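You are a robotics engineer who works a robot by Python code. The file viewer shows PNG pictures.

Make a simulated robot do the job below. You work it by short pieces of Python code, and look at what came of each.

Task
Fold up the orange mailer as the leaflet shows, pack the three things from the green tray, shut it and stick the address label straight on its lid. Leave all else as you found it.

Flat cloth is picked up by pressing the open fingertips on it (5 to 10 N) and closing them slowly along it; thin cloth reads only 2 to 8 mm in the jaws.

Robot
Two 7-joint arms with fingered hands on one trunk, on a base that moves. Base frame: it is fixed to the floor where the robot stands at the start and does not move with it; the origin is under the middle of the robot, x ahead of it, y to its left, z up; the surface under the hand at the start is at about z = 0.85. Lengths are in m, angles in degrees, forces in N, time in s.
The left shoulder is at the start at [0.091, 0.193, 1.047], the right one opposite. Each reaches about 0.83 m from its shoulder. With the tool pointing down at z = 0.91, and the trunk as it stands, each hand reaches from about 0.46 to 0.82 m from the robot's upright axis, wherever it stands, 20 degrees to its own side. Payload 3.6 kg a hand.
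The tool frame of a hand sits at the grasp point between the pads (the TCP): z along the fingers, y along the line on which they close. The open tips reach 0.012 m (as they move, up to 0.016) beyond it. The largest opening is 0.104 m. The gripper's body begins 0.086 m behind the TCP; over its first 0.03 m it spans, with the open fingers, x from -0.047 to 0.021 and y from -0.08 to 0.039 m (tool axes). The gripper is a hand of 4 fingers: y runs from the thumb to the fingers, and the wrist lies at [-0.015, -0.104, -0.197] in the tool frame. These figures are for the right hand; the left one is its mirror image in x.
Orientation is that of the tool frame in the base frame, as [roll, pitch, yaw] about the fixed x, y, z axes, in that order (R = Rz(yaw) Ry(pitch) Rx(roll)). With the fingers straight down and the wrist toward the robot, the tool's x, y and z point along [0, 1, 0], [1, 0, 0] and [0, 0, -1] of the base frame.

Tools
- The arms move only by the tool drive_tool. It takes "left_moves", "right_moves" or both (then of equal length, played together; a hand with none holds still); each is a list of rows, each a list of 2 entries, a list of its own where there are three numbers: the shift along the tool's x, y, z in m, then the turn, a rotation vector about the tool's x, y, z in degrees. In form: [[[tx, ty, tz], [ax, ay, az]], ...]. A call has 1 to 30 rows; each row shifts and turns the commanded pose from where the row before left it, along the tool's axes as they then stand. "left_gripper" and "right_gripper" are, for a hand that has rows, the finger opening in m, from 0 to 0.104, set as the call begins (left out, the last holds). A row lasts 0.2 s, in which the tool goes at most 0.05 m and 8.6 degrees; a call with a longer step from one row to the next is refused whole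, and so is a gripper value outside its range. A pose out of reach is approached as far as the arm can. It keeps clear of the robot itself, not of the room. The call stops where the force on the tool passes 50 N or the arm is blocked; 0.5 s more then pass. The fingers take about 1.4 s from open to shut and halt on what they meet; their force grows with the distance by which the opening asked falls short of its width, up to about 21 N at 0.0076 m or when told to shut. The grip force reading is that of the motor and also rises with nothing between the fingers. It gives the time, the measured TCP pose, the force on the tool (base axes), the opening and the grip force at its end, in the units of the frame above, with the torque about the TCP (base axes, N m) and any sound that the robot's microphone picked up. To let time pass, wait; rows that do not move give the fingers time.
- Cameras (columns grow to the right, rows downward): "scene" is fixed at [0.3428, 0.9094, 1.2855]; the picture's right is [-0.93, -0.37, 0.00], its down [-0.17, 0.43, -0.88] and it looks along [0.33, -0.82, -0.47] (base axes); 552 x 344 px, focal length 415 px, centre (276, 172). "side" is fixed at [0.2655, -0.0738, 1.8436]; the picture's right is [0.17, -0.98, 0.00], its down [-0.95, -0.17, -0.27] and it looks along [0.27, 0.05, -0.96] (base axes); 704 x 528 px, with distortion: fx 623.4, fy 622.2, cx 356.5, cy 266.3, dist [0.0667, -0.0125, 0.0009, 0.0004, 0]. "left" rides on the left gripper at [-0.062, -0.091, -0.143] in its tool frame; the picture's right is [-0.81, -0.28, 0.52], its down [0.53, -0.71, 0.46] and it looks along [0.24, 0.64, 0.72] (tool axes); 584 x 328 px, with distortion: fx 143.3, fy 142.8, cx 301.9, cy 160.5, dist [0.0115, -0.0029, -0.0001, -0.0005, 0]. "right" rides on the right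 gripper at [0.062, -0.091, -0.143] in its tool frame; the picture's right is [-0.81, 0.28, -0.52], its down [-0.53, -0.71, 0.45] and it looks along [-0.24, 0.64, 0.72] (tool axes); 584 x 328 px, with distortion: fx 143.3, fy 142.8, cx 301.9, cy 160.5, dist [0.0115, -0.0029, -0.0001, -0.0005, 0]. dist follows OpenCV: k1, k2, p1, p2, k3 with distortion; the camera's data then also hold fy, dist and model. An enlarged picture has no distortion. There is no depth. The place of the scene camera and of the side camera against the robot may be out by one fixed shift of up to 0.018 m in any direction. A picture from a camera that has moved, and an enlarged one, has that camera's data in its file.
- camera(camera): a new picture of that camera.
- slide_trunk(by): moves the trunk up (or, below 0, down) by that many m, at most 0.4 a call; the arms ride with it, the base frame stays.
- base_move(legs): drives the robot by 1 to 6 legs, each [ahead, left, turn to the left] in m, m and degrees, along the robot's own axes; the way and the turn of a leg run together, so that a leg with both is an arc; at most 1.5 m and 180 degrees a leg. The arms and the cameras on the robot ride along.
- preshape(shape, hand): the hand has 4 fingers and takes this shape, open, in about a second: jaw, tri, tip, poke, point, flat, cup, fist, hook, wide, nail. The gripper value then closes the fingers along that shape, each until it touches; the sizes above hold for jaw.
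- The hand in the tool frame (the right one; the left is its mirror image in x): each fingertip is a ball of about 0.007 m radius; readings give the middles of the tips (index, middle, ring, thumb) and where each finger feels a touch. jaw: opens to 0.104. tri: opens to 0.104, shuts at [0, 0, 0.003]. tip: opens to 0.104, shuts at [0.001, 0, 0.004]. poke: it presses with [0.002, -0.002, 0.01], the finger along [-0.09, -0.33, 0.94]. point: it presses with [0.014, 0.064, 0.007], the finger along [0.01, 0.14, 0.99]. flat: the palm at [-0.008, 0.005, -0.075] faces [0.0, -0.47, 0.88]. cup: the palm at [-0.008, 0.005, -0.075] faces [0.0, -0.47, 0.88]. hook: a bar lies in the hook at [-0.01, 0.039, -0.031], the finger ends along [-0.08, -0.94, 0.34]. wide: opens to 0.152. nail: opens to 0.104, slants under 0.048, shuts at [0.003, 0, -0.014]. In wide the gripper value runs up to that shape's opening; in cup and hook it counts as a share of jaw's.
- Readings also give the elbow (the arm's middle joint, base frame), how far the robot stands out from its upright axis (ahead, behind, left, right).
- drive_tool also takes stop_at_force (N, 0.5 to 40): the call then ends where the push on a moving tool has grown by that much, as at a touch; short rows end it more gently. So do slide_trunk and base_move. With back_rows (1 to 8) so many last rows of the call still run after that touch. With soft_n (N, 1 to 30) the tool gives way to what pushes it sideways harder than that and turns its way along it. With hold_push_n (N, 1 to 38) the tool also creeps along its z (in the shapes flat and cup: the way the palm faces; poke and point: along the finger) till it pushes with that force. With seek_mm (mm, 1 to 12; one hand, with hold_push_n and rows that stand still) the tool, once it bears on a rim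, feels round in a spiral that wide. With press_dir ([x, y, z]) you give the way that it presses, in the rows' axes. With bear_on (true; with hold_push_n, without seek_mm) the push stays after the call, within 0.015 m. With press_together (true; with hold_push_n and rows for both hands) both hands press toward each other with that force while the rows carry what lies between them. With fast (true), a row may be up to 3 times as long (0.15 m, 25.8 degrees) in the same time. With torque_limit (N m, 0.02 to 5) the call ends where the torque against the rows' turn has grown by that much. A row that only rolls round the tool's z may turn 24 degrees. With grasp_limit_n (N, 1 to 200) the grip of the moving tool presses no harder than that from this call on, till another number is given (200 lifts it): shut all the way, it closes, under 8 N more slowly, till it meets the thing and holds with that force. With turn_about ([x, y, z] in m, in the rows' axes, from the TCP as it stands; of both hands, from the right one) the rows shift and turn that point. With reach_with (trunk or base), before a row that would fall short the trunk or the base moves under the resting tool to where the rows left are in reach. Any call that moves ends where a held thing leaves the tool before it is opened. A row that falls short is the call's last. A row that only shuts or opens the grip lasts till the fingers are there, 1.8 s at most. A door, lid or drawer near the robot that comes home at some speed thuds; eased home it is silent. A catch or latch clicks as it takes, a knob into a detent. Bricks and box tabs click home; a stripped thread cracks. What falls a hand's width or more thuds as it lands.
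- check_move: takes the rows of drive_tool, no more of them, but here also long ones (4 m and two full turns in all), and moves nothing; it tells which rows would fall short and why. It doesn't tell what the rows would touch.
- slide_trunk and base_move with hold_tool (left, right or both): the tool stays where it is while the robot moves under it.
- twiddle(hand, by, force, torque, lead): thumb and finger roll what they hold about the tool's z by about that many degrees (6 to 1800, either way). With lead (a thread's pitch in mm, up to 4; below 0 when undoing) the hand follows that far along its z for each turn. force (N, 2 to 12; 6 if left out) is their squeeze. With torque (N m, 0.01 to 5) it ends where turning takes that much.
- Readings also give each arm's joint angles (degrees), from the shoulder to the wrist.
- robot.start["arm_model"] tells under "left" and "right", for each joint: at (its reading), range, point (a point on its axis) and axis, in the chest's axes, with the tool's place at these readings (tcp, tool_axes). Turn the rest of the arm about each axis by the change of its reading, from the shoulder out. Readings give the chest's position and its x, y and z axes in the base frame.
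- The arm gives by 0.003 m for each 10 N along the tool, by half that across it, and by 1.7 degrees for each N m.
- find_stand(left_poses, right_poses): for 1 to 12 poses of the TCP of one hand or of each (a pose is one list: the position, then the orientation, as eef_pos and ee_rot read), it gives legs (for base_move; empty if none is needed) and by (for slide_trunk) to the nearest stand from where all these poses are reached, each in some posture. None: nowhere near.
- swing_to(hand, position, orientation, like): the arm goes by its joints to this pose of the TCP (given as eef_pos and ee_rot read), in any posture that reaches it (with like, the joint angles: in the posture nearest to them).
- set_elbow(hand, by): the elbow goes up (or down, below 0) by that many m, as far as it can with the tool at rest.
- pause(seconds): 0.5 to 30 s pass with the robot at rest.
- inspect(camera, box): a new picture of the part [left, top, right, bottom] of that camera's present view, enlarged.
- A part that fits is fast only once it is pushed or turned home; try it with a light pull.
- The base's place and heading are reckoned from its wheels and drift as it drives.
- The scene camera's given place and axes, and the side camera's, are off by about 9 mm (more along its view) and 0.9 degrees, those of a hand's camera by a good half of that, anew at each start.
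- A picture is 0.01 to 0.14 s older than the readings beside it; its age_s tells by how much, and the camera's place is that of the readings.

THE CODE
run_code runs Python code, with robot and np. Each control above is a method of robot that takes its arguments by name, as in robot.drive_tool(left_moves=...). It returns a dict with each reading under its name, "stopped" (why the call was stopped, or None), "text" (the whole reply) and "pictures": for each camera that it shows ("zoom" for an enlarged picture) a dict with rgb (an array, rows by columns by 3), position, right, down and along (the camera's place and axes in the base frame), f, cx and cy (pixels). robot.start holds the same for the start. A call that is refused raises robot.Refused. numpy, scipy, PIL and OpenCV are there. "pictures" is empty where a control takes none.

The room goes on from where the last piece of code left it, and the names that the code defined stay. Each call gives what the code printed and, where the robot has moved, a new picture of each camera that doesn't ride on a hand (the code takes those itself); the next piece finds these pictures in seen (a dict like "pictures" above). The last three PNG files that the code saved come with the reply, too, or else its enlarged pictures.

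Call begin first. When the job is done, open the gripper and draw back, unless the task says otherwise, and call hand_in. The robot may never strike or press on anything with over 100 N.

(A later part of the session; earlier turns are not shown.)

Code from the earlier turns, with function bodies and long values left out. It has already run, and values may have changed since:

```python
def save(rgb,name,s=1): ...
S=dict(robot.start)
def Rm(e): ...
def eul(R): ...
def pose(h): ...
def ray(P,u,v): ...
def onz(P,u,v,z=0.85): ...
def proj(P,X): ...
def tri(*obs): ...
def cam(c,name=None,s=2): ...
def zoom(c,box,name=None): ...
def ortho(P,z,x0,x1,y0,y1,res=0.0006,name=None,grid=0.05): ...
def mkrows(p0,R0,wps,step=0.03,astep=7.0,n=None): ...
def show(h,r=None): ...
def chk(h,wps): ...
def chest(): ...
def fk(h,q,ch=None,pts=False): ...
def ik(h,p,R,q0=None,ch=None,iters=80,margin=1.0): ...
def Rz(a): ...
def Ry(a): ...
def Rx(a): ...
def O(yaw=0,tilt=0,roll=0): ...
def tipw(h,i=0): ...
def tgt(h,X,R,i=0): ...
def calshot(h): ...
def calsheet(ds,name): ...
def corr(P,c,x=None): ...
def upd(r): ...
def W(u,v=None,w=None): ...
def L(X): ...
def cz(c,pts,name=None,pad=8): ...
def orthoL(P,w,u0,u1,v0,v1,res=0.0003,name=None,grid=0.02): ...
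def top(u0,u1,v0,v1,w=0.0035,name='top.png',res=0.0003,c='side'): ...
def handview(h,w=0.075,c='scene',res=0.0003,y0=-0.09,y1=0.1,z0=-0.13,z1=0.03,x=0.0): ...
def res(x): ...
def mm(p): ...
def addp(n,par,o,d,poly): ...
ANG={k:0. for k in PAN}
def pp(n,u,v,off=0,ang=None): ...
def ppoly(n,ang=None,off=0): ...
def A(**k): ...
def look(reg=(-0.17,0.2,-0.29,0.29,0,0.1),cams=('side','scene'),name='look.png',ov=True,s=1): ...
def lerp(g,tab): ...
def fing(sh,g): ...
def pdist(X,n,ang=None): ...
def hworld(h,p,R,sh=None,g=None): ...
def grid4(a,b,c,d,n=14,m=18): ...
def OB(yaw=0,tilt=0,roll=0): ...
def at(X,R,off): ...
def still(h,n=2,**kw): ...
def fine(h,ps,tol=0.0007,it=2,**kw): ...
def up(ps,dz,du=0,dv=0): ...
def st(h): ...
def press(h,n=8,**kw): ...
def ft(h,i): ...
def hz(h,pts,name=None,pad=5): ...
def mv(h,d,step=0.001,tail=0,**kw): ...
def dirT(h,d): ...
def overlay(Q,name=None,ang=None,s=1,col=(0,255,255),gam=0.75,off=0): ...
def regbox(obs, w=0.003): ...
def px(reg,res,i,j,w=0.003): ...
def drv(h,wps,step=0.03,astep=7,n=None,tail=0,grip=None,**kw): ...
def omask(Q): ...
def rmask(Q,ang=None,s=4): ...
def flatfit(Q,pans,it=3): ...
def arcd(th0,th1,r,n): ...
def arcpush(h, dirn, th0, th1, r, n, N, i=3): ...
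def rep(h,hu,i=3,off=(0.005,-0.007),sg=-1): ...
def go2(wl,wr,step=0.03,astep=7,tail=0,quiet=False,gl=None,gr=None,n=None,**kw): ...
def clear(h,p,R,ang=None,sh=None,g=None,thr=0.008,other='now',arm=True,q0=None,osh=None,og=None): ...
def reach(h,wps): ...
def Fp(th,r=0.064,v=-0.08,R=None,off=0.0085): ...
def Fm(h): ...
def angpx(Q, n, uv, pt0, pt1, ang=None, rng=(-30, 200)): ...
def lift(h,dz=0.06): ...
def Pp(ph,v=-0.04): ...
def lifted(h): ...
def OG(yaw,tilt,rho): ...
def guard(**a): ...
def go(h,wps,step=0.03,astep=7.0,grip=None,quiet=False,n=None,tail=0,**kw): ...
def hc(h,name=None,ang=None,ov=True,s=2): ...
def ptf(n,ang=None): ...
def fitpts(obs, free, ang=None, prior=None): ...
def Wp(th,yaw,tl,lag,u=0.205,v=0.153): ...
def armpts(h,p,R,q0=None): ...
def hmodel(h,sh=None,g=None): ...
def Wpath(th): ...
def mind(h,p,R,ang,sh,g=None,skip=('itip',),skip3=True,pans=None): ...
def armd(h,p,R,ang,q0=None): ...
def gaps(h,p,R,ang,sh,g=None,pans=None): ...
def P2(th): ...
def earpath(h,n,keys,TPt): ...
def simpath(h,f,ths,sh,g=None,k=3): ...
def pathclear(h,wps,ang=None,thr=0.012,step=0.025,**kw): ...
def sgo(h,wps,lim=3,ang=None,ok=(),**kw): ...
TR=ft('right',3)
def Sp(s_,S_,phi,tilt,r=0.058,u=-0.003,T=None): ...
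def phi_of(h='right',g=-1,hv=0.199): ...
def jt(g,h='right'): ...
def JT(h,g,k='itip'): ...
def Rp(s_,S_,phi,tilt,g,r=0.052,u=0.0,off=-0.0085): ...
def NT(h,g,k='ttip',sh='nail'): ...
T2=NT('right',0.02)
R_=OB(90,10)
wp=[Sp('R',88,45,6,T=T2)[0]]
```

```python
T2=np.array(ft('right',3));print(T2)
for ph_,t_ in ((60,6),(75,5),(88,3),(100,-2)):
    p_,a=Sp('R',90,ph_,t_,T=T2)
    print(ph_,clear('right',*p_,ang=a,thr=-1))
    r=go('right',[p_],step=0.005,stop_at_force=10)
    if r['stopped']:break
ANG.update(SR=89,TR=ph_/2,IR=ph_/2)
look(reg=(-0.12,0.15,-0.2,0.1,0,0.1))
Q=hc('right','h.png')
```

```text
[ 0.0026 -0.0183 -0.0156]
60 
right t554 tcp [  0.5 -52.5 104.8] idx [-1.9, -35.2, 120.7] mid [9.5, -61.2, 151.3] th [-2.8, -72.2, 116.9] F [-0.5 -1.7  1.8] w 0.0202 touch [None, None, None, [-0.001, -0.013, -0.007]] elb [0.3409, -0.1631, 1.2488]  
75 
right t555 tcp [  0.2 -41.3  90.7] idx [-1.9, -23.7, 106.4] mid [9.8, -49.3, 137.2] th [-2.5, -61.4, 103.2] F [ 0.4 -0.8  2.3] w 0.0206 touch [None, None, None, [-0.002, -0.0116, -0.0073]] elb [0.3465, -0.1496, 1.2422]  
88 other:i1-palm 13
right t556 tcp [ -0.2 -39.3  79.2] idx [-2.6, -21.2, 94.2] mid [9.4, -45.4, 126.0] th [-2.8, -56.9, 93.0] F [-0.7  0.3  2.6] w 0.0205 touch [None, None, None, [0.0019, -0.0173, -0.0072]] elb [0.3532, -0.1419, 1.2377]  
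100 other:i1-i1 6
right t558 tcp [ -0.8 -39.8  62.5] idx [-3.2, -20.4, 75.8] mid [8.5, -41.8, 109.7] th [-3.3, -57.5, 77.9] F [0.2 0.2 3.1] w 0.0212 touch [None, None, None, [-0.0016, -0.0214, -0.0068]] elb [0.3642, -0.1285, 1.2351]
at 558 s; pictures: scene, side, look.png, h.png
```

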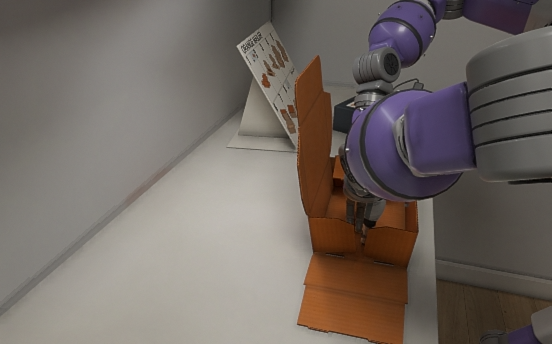

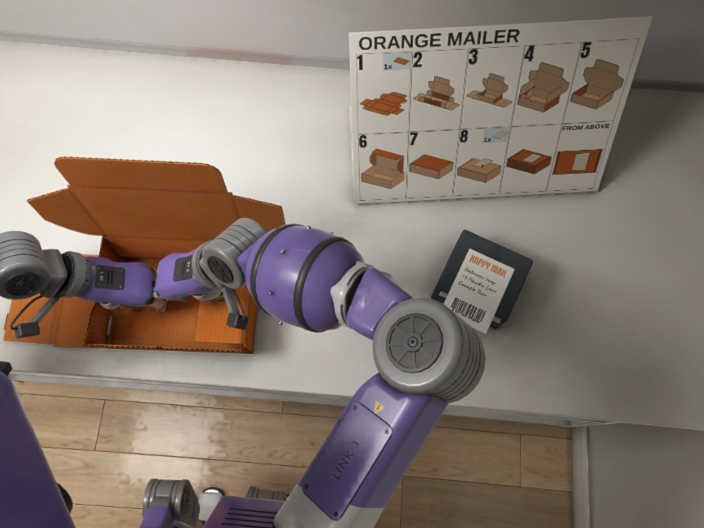

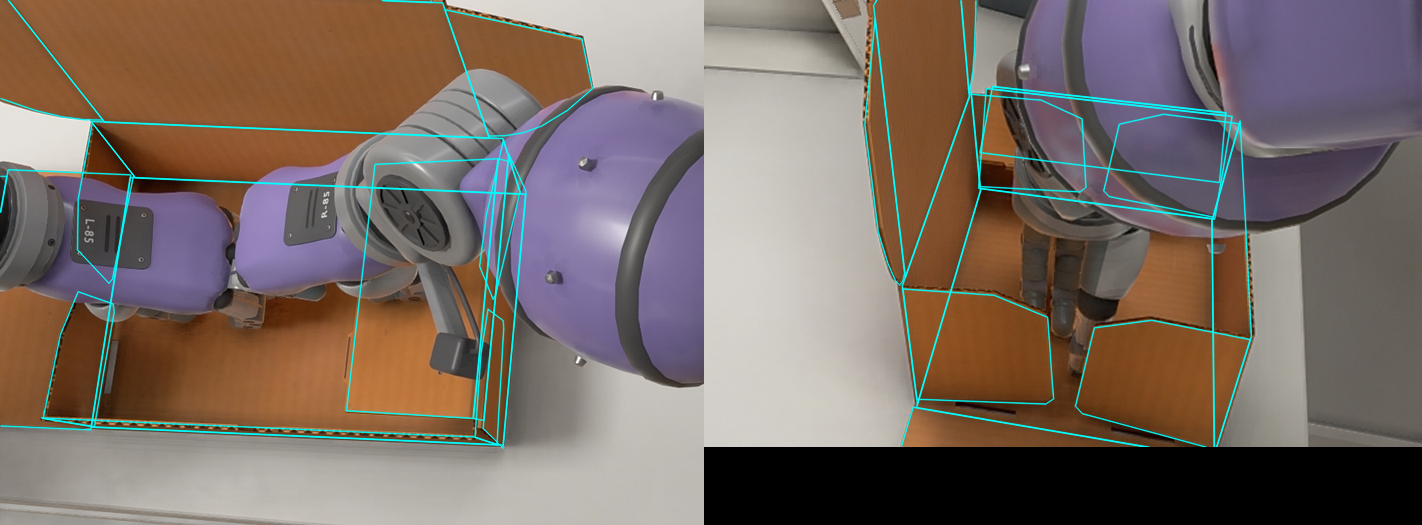

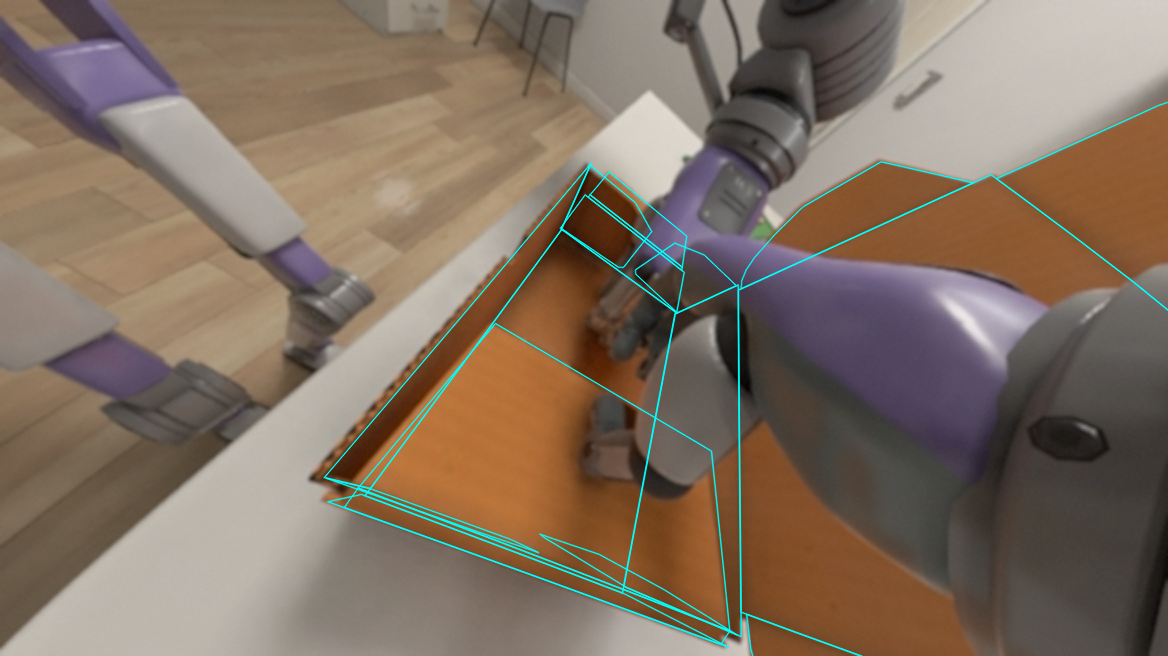

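```python
wp=[Sp('R',S_,ph_,t_,T=T2)[0] for S_,ph_,t_ in ((90,85,3),(85,70,6),(75,58,6),(62,48,6),(48,40,6))]
go('right',wp,step=0.015)
go('right',[up(wp[-1],0.05,dv=-0.005),up(wp[-1],0.09,dv=-0.06)],step=0.025)
ANG.update(SR=55,TR=22,IR=22)
look(reg=(-0.12,0.15,-0.25,0.1,0,0.15))
Q=hc('right','h.png')
```

```text
right t561 tcp [   0.2 -163.3  107.8] idx [-2.0, -146.0, 123.7] mid [9.6, -172.5, 155.2] th [-2.9, -182.0, 121.2] F [ 0.9 -0.2  1.8] w 0.0211 touch [[0.0035, 0.0121, -0.0156], [-0.0102, 0.0125, -0.0233], None, None] elb [0.2872, -0.2369, 1.2065]  
right t562 tcp [  -2.5 -223.6  196.3] idx [-5.3, -209.2, 211.1] mid [6.6, -231.3, 242.5] th [-5.6, -242.3, 209.7] F [-0.3 -0.1  0.1] w 0.0202 touch None elb [0.251, -0.2607, 1.2269]
at 562 s; pictures: scene, side, look.png, h.png
```

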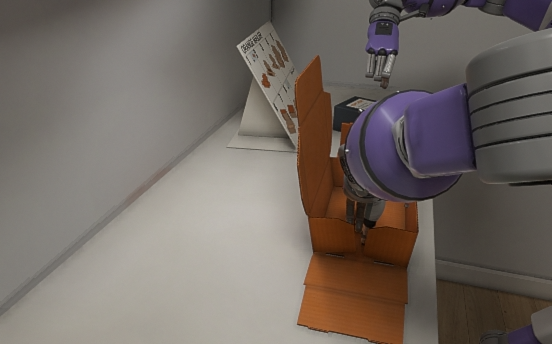

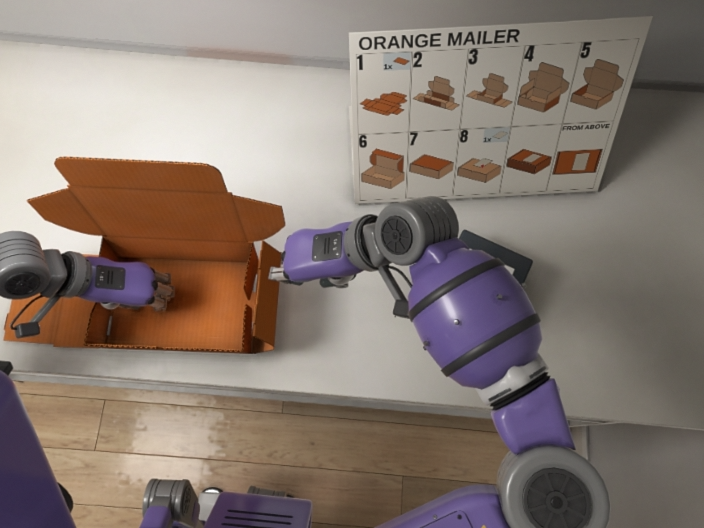

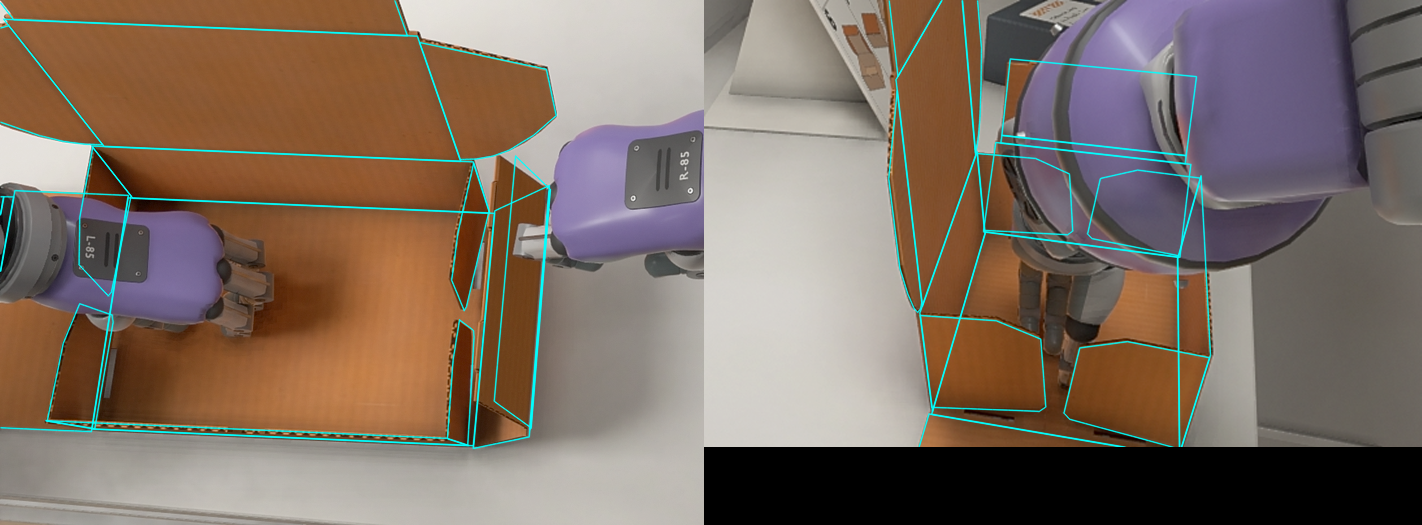

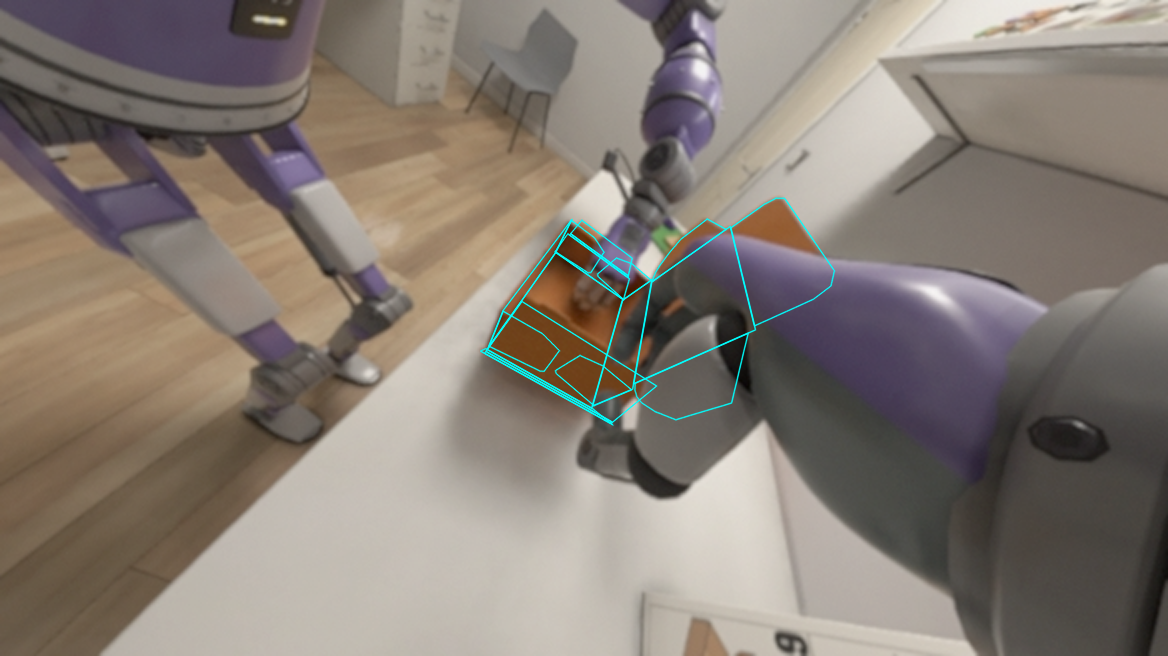

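```python
ANG.update(SR=55,TR=26,IR=26)
upd(robot.preshape(shape='jaw',hand='right'));still('right',2,right_gripper=0.066);st('right');print(S['right_fingertips'])
SEQ=((50,45,24,0.066),(56,52,24,0.066),(70,58,24,0.066),(85,64,24,0.066),(90,76,24,0.066),(90,90,22,0.066),(90,112,17,0.056),(90,135,10,0.045),(90,157,3,0.027),(90,178,0,0.010))
wp=[]
for S_,phi,tilt,g in SEQ:
    p_,a=Rp('R',S_,phi,tilt,g,u=-0.008)
    G=gaps('right',*p_,a,'jaw',g);wp.append(p_)
    print(S_,phi,np.round(L(p_[0])*1000),[(str(k_),round(float(v)*1000,1)) for k_,v in sorted(G.items(),key=lambda x:x[1])[:6]],clear('right',*p_,ang=a,sh='jaw',g=g,thr=-1),np.round(ik('right',*p_)[0]))
print(chk('right',wp)['text'][:600])
```

```text
right t564 tcp [  -2.3 -223.4  196.1] idx [-8.8, -183.0, 195.8] mid [8.6, -181.8, 196.5] th [-1.6, -263.3, 189.1] F [ 0.7  0.4 -0.1] w 0.0671 touch None elb [0.2488, -0.2595, 1.2256]  
[[0.0064, 0.0401, 0.0045], [-0.011, 0.0414, 0.0039], [-0.0269, 0.0411, -0.0003], [-0.0007, -0.0404, 0.0028]]
50 45 [  -8. -212.  105.] [('m3', -3.3), ('m2', -3.3), ('mtip', -0.4), ('itip', 0.0), ('rtip', 0.4), ('r3', 0.9)]  [-56. 111.  69.  99. 155. -59. -92.]
56 52 [  -8. -193.  109.] [('mtip', -0.4), ('itip', -0.0), ('m3', 0.1), ('m2', 1.1), ('rtip', 1.2), ('r3', 3.0)]  [-56. 113.  70. 102. 154. -56. -89.]
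70 58 [  -8. -158.  112.] [('mtip', -0.2), ('itip', 0.0), ('m3', 2.3), ('rtip', 2.4), ('i3', 4.6), ('r3', 5.7)]  [-56. 116.  70. 105. 153. -51. -86.]
85 64 [  -8. -122.  103.] [('mtip', -0.1), ('itip', 0.0), ('rtip', 3.3), ('m3', 4.3), ('i3', 5.3), ('r3', 7.8)]  [-58. 120.  71. 107. 151. -45. -83.]
90 76 [  -8. -106.   90.] [('itip', -0.0), ('mtip', 0.1), ('rtip', 3.7), ('i3', 5.3), ('m3', 5.4), ('r3', 8.8)]  [-60. 122.  71. 107. 151. -41. -83.]
90 90 [  -8. -102.   78.] [('itip', -0.0), ('mtip', 0.2), ('rtip', 3.8), ('i3', 5.0), ('m3', 5.9), ('r3', 9.0)]  [-60. 123.  70. 108. 148. -40. -81.]
90 112 [ -8. -98.  62.] [('itip', -0.0), ('mtip', 0.2), ('ttip', 2.3), ('rtip', 3.7), ('i3', 4.6), ('t3', 5.6)]  [-59. 126.  67. 108. 141. -38. -75.]
90 135 [  -8. -101.   47.] [('itip', 0.0), ('mtip', 0.2), ('ttip', 1.6), ('rtip', 3.2), ('i3', 4.2), ('t3', 4.8)]  [-55. 129.  63. 109. 133. -37. -66.]
90 157 [  -8. -107.   36.] [('ttip', -1.2), ('itip', -0.0), ('mtip', -0.0), ('t3', 2.2), ('rtip', 2.2), ('i3', 4.0)]  [-52. 132.  60. 109. 125. -37. -57.]
90 178 [  -8. -116.   29.] [('ttip', -1.1), ('rtip', -0.7), ('mtip', -0.4), ('itip', 0.0), ('t3', 1.7), ('r3', 2.6)]  [-51. 133.  58. 109. 122. -37. -54.]
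every row is in reach
right fingertips at the last pose, as now bent (base frame): [[0.429, 0.168, 0.874], [0.446, 0.171, 0.874], [0.462, 0.173, 0.878], [0.446, 0.089, 0.875]]
at 565 s; pictures: scene, side
```

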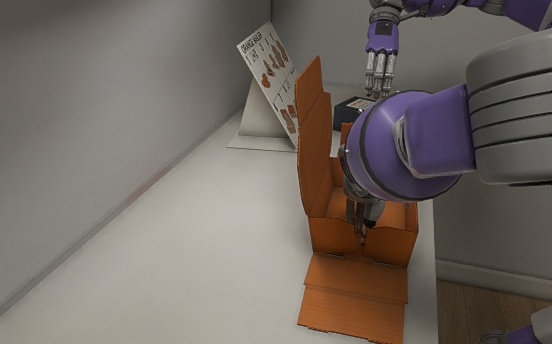

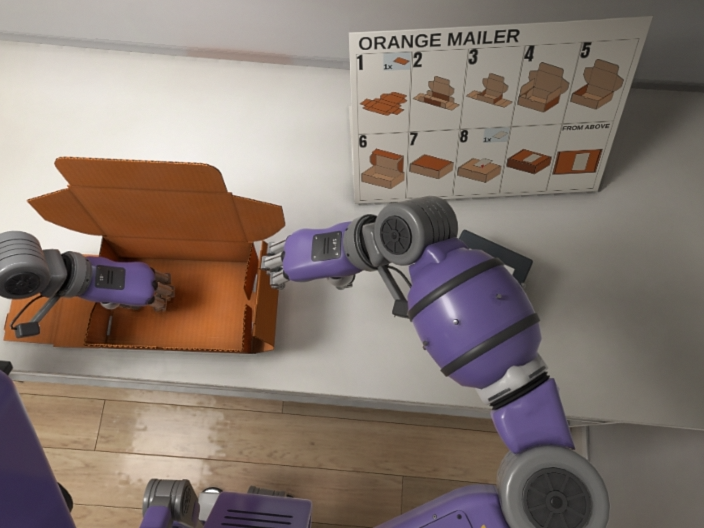

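```python
sgo('right',[up(wp[0],0.05,dv=-0.01),wp[0]],lim=-4)
go('right',wp[1:6],step=0.01)
ANG.update(SR=90,TR=45,IR=45)
look(reg=(-0.12,0.15,-0.2,0.1,0,0.1))
Q=hc('right','h.png')
```

```text
path right {}
right t566 tcp [  -5.8 -213.4  103.5] idx [-12.3, -175.0, 115.6] mid [5.2, -175.6, 116.6] th [-5.0, -249.3, 84.6] F [ 0.7 -0.3 -0.1] w 0.0668 touch None elb [0.2455, -0.2689, 1.1721]  
right t570 tcp [  -7.3 -102.    79.5] idx [-13.8, -63.2, 90.5] mid [3.7, -63.9, 91.6] th [-6.5, -138.4, 61.6] F [-0.2  0.9  2.2] w 0.0663 touch [None, [-0.0089, 0.0392, 0.0112], None, None] elb [0.2981, -0.2302, 1.1681]
at 570 s; pictures: scene, side, look.png, h.png
```

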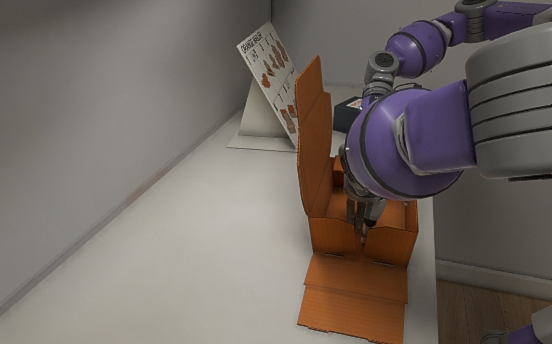

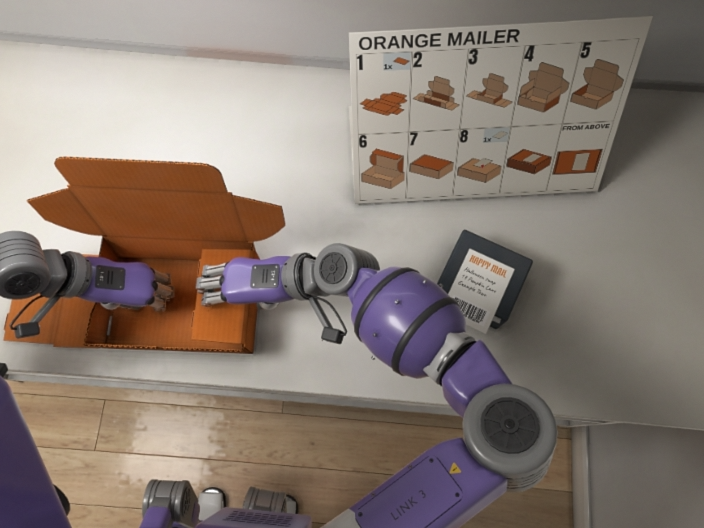

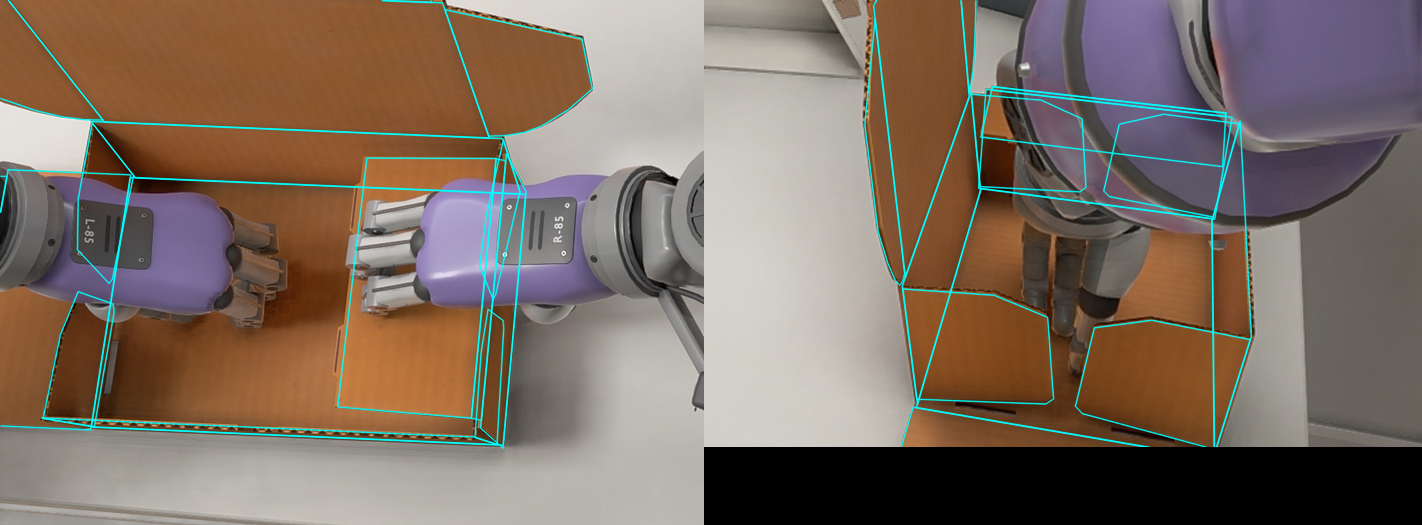

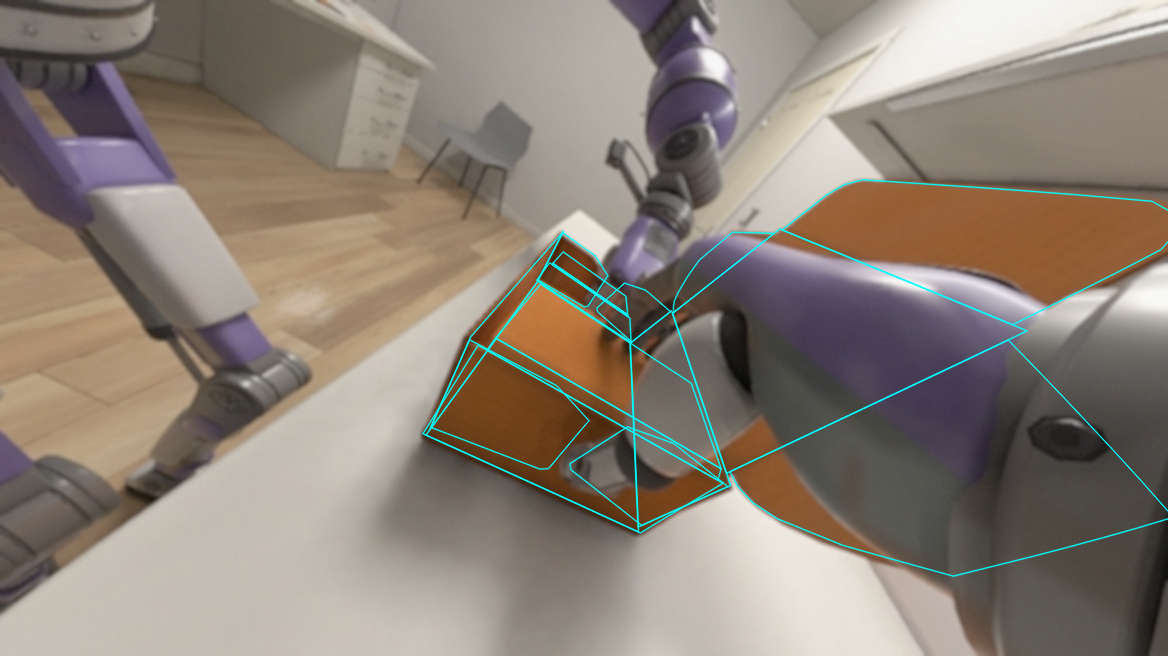

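```python
def rollto(s_,seq,u=-0.008,dv=0,dz=0,**kw):
    h='right' if s_=='R' else 'left'
    for phi,tilt,g in seq:
        p_,a=Rp(s_,90,phi,tilt,g,u=u);p_=up(p_,dz,dv=dv)
        r=go(h,[p_],n=2,grip=g,tail=1,**kw);print('   phi',phi,'grip',S[h+'_grip_force'] if h+'_grip_force' in S else None)
        if r['stopped']:break
print([k for k in S if k.startswith('right')])
rollto('R',((100,20,0.061),(112,17,0.055),(124,13,0.050),(135,10,0.044),(146,6,0.036),(157,3,0.028)),grasp_limit_n=12)
ANG.update(SR=90,TR=78,IR=79)
look(reg=(-0.12,0.15,-0.2,0.1,0,0.1))
Q=hc('left','h.png')
```

```text
['right_eef_pos', 'right_ee_rot', 'right_wrist_force', 'right_moment', 'right_gripper_width', 'right_grip_force', 'right_shape', 'right_fingertips', 'right_joint angles', 'right_elbow', "right joints allow a turn about the tool's z of", 'right_mean force', 'right_touch', 'right hand out of reach, approached as far as the arm can', 'right_still pressing with']
right t571 tcp [ -8.3 -99.   70.6] idx [-14.6, -61.3, 80.4] mid [2.5, -62.6, 80.1] th [-8.3, -134.4, 54.4] F [-0.3 -0.4  1.5] w 0.0622 touch [None, [-0.0116, 0.0371, 0.0121], None, None] elb [0.304, -0.2277, 1.1716]  
   phi 100 grip 0.0
right t572 tcp [ -8.5 -98.4  62.7] idx [-14.1, -64.7, 69.2] mid [3.5, -63.3, 69.4] th [-8.8, -132.3, 48.4] F [-0.5 -0.3  2.1] w 0.0557 touch [[0.0067, 0.0289, 0.009], [-0.0131, 0.0345, 0.0128], None, None] elb [0.3096, -0.2182, 1.1765]  
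   phi 112 grip 0.0
right t573 tcp [ -8.8 -99.1  54.3] idx [-15.1, -68.8, 56.8] mid [2.0, -68.3, 57.3] th [-8.8, -129.4, 44.6] F [ 0.6 -1.1  3.4] w 0.0456 touch [[0.0062, 0.0263, 0.0081], [-0.0127, 0.0271, 0.0097], None, [0.0, -0.0245, 0.0041]] elb [0.3159, -0.21, 1.1883]  
   phi 124 grip 1.9
right t574 tcp [  -7.3 -100.2   49.6] idx [-13.6, -72.6, 50.3] mid [3.4, -71.4, 50.8] th [-7.2, -128.3, 41.8] F [-1.1 -1.6  5. ] w 0.0434 touch [[0.0054, 0.0225, 0.0069], [-0.0111, 0.0245, 0.007], [-0.0274, 0.0203, 0.0045], [-0.0006, -0.0228, 0.0038]] elb [0.3192, -0.2048, 1.1951]  
   phi 135 grip 1.4
right t575 tcp [  -7.5 -105.5   41.3] idx [-12.6, -82.8, 40.9] mid [3.3, -80.5, 41.4] th [-7.3, -129.8, 35.5] F [-0.2 -2.9  7.5] w 0.0365 touch [[0.0058, 0.0185, 0.0058], [-0.0108, 0.0183, 0.0066], [-0.0268, 0.0177, 0.0021], [-0.0003, -0.0204, 0.0032]] elb [0.3255, -0.196, 1.2078]  
   phi 146 grip 7.4
right t576 tcp [  -9.1 -105.5   40.1] idx [-15.1, -84.7, 38.2] mid [2.4, -82.8, 38.5] th [-10.0, -127.9, 36.1] F [-0.4 -2.8 12.2] w 0.0336 touch [[0.0057, 0.0166, 0.0041], [-0.0108, 0.0162, 0.0058], [-0.0274, 0.0164, 0.0013], [0.0005, -0.018, 0.0031]] elb [0.3304, -0.1845, 1.2154]  
   phi 157 grip 11.8
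at 576 s; pictures: scene, side, look.png, h.png
```

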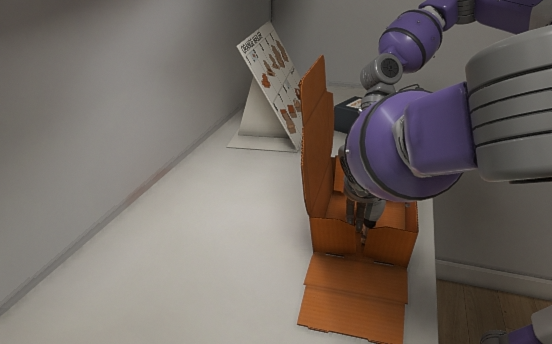

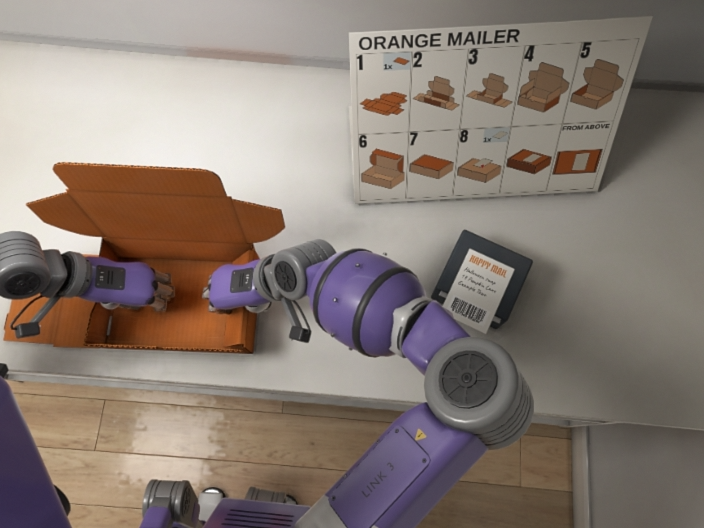

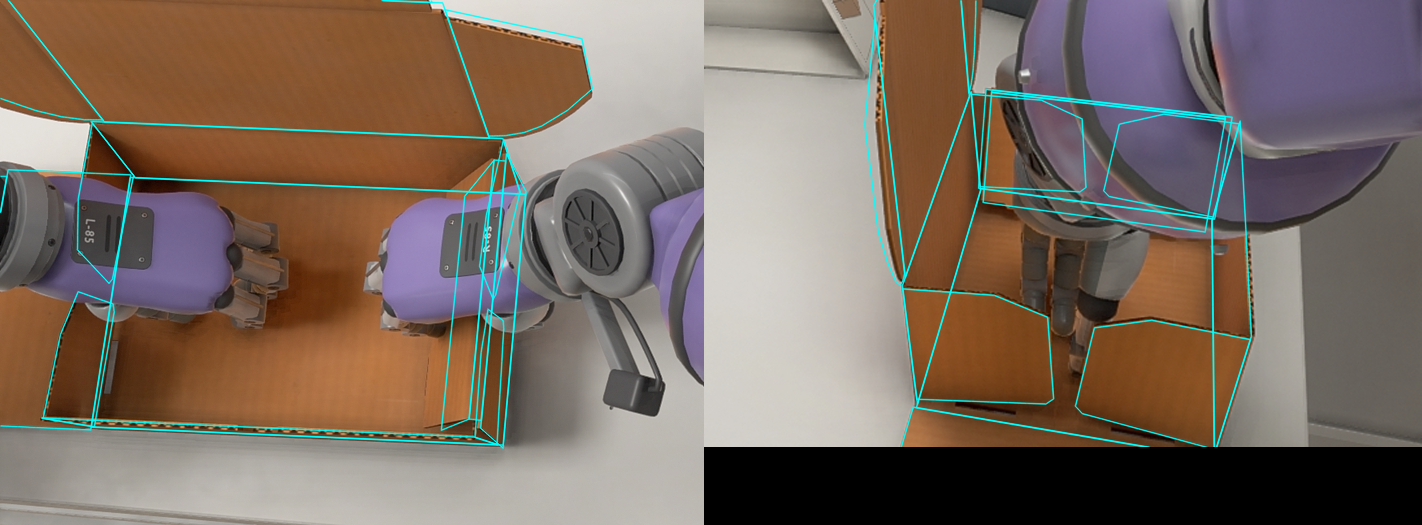

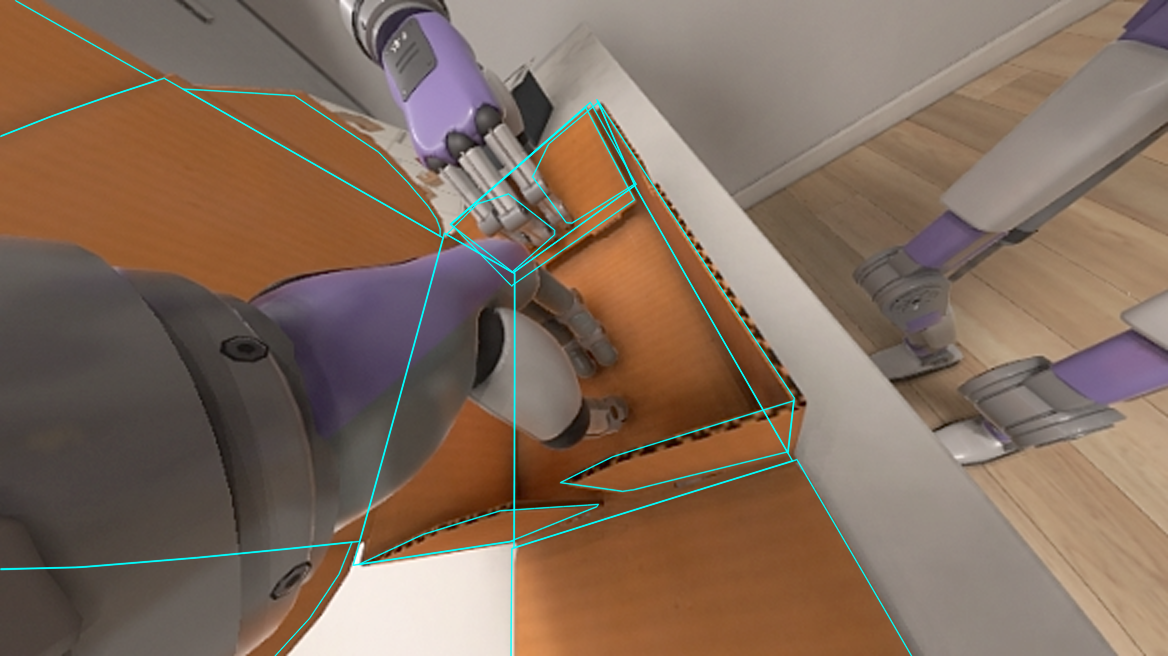

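```python
Z1=cz('side',[W(u,v,w) for u in(-0.09,-0.02) for v in(-0.07,-0.135) for w in (0,0.08)],pad=0)
Z2=hz('right',[W(u,v,w) for u in(-0.09,-0.04) for v in(-0.10,-0.135) for w in (0.04,0.085)])
Z3=hz('left',[W(u,v,w) for u in(-0.08,0.08) for v in(-0.07,-0.125) for w in (0.0,0.085)])
save(Z1['rgb'],'a.png',2);save(Z2['rgb'],'b.png',2);save(Z3['rgb'],'c.png',2)
```

```text
at 576 s; pictures: a.png, b.png, c.png
```

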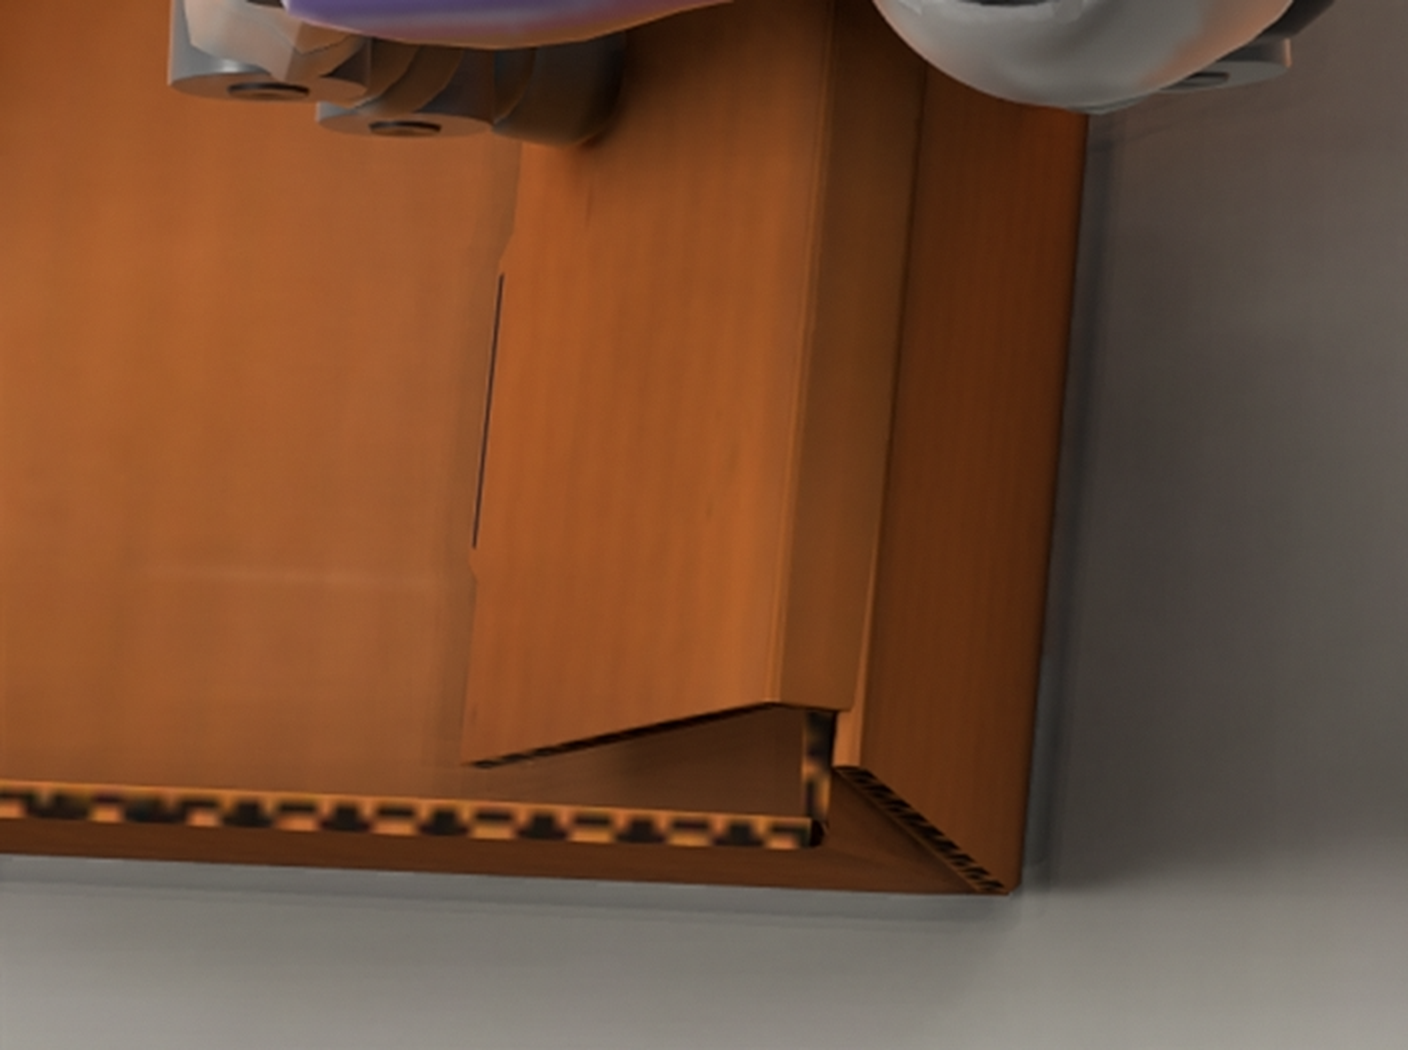

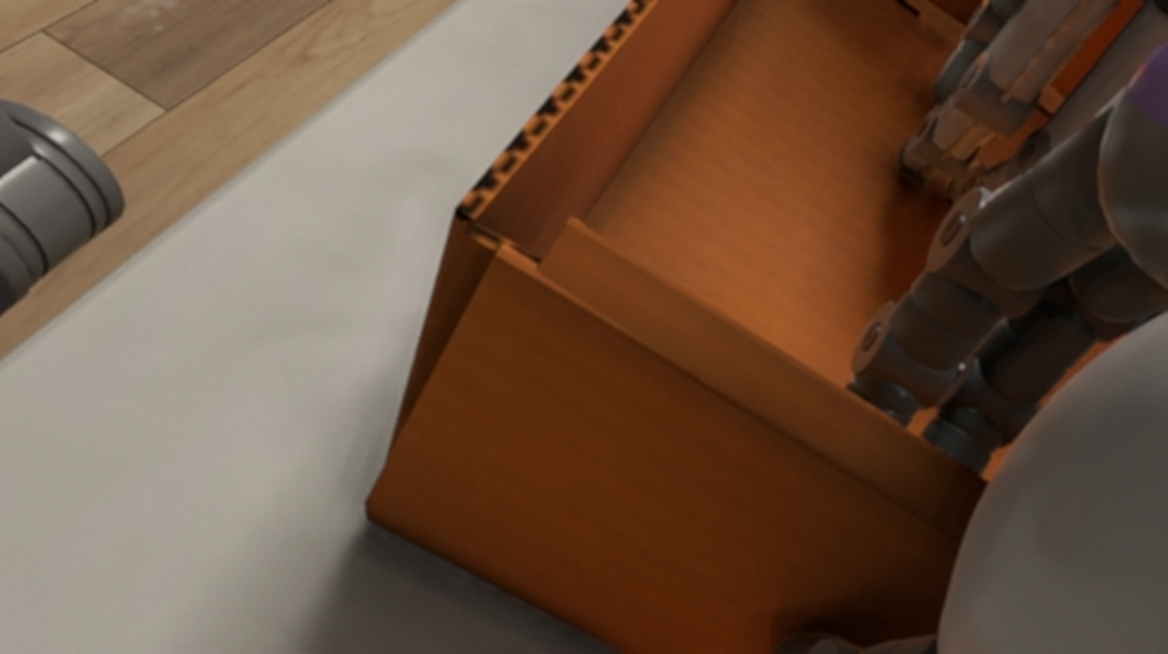

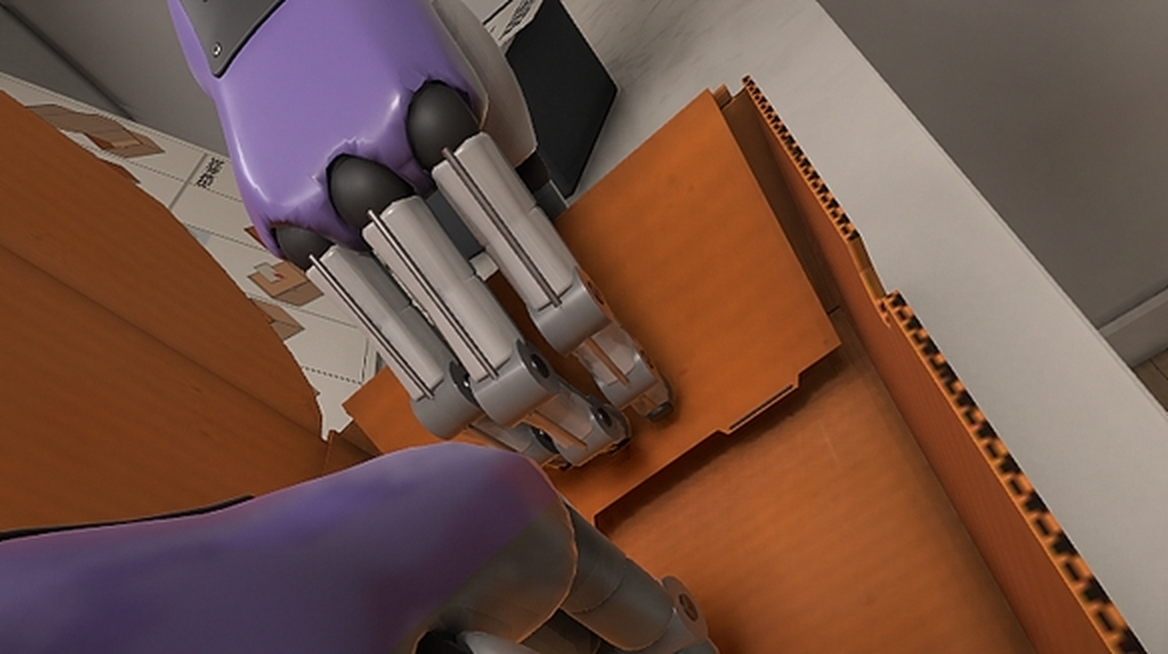

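```python
Z1=cz('side',[W(u,v,w) for u in(0.03,0.09) for v in(-0.07,-0.135) for w in (0,0.08)],pad=0)
Z2=hz('right',[W(u,v,w) for u in(0.05,0.09) for v in(-0.10,-0.135) for w in (0.04,0.085)])
Z3=cz('scene',[W(u,v,w) for u in(0.03,0.09) for v in(-0.07,-0.135) for w in (0,0.09)],pad=0)
save(Z1['rgb'],'a.png',2);save(Z2['rgb'],'b.png',2);save(Z3['rgb'],'c.png',2)
```

```text
at 576 s; pictures: a.png, b.png, c.png
```

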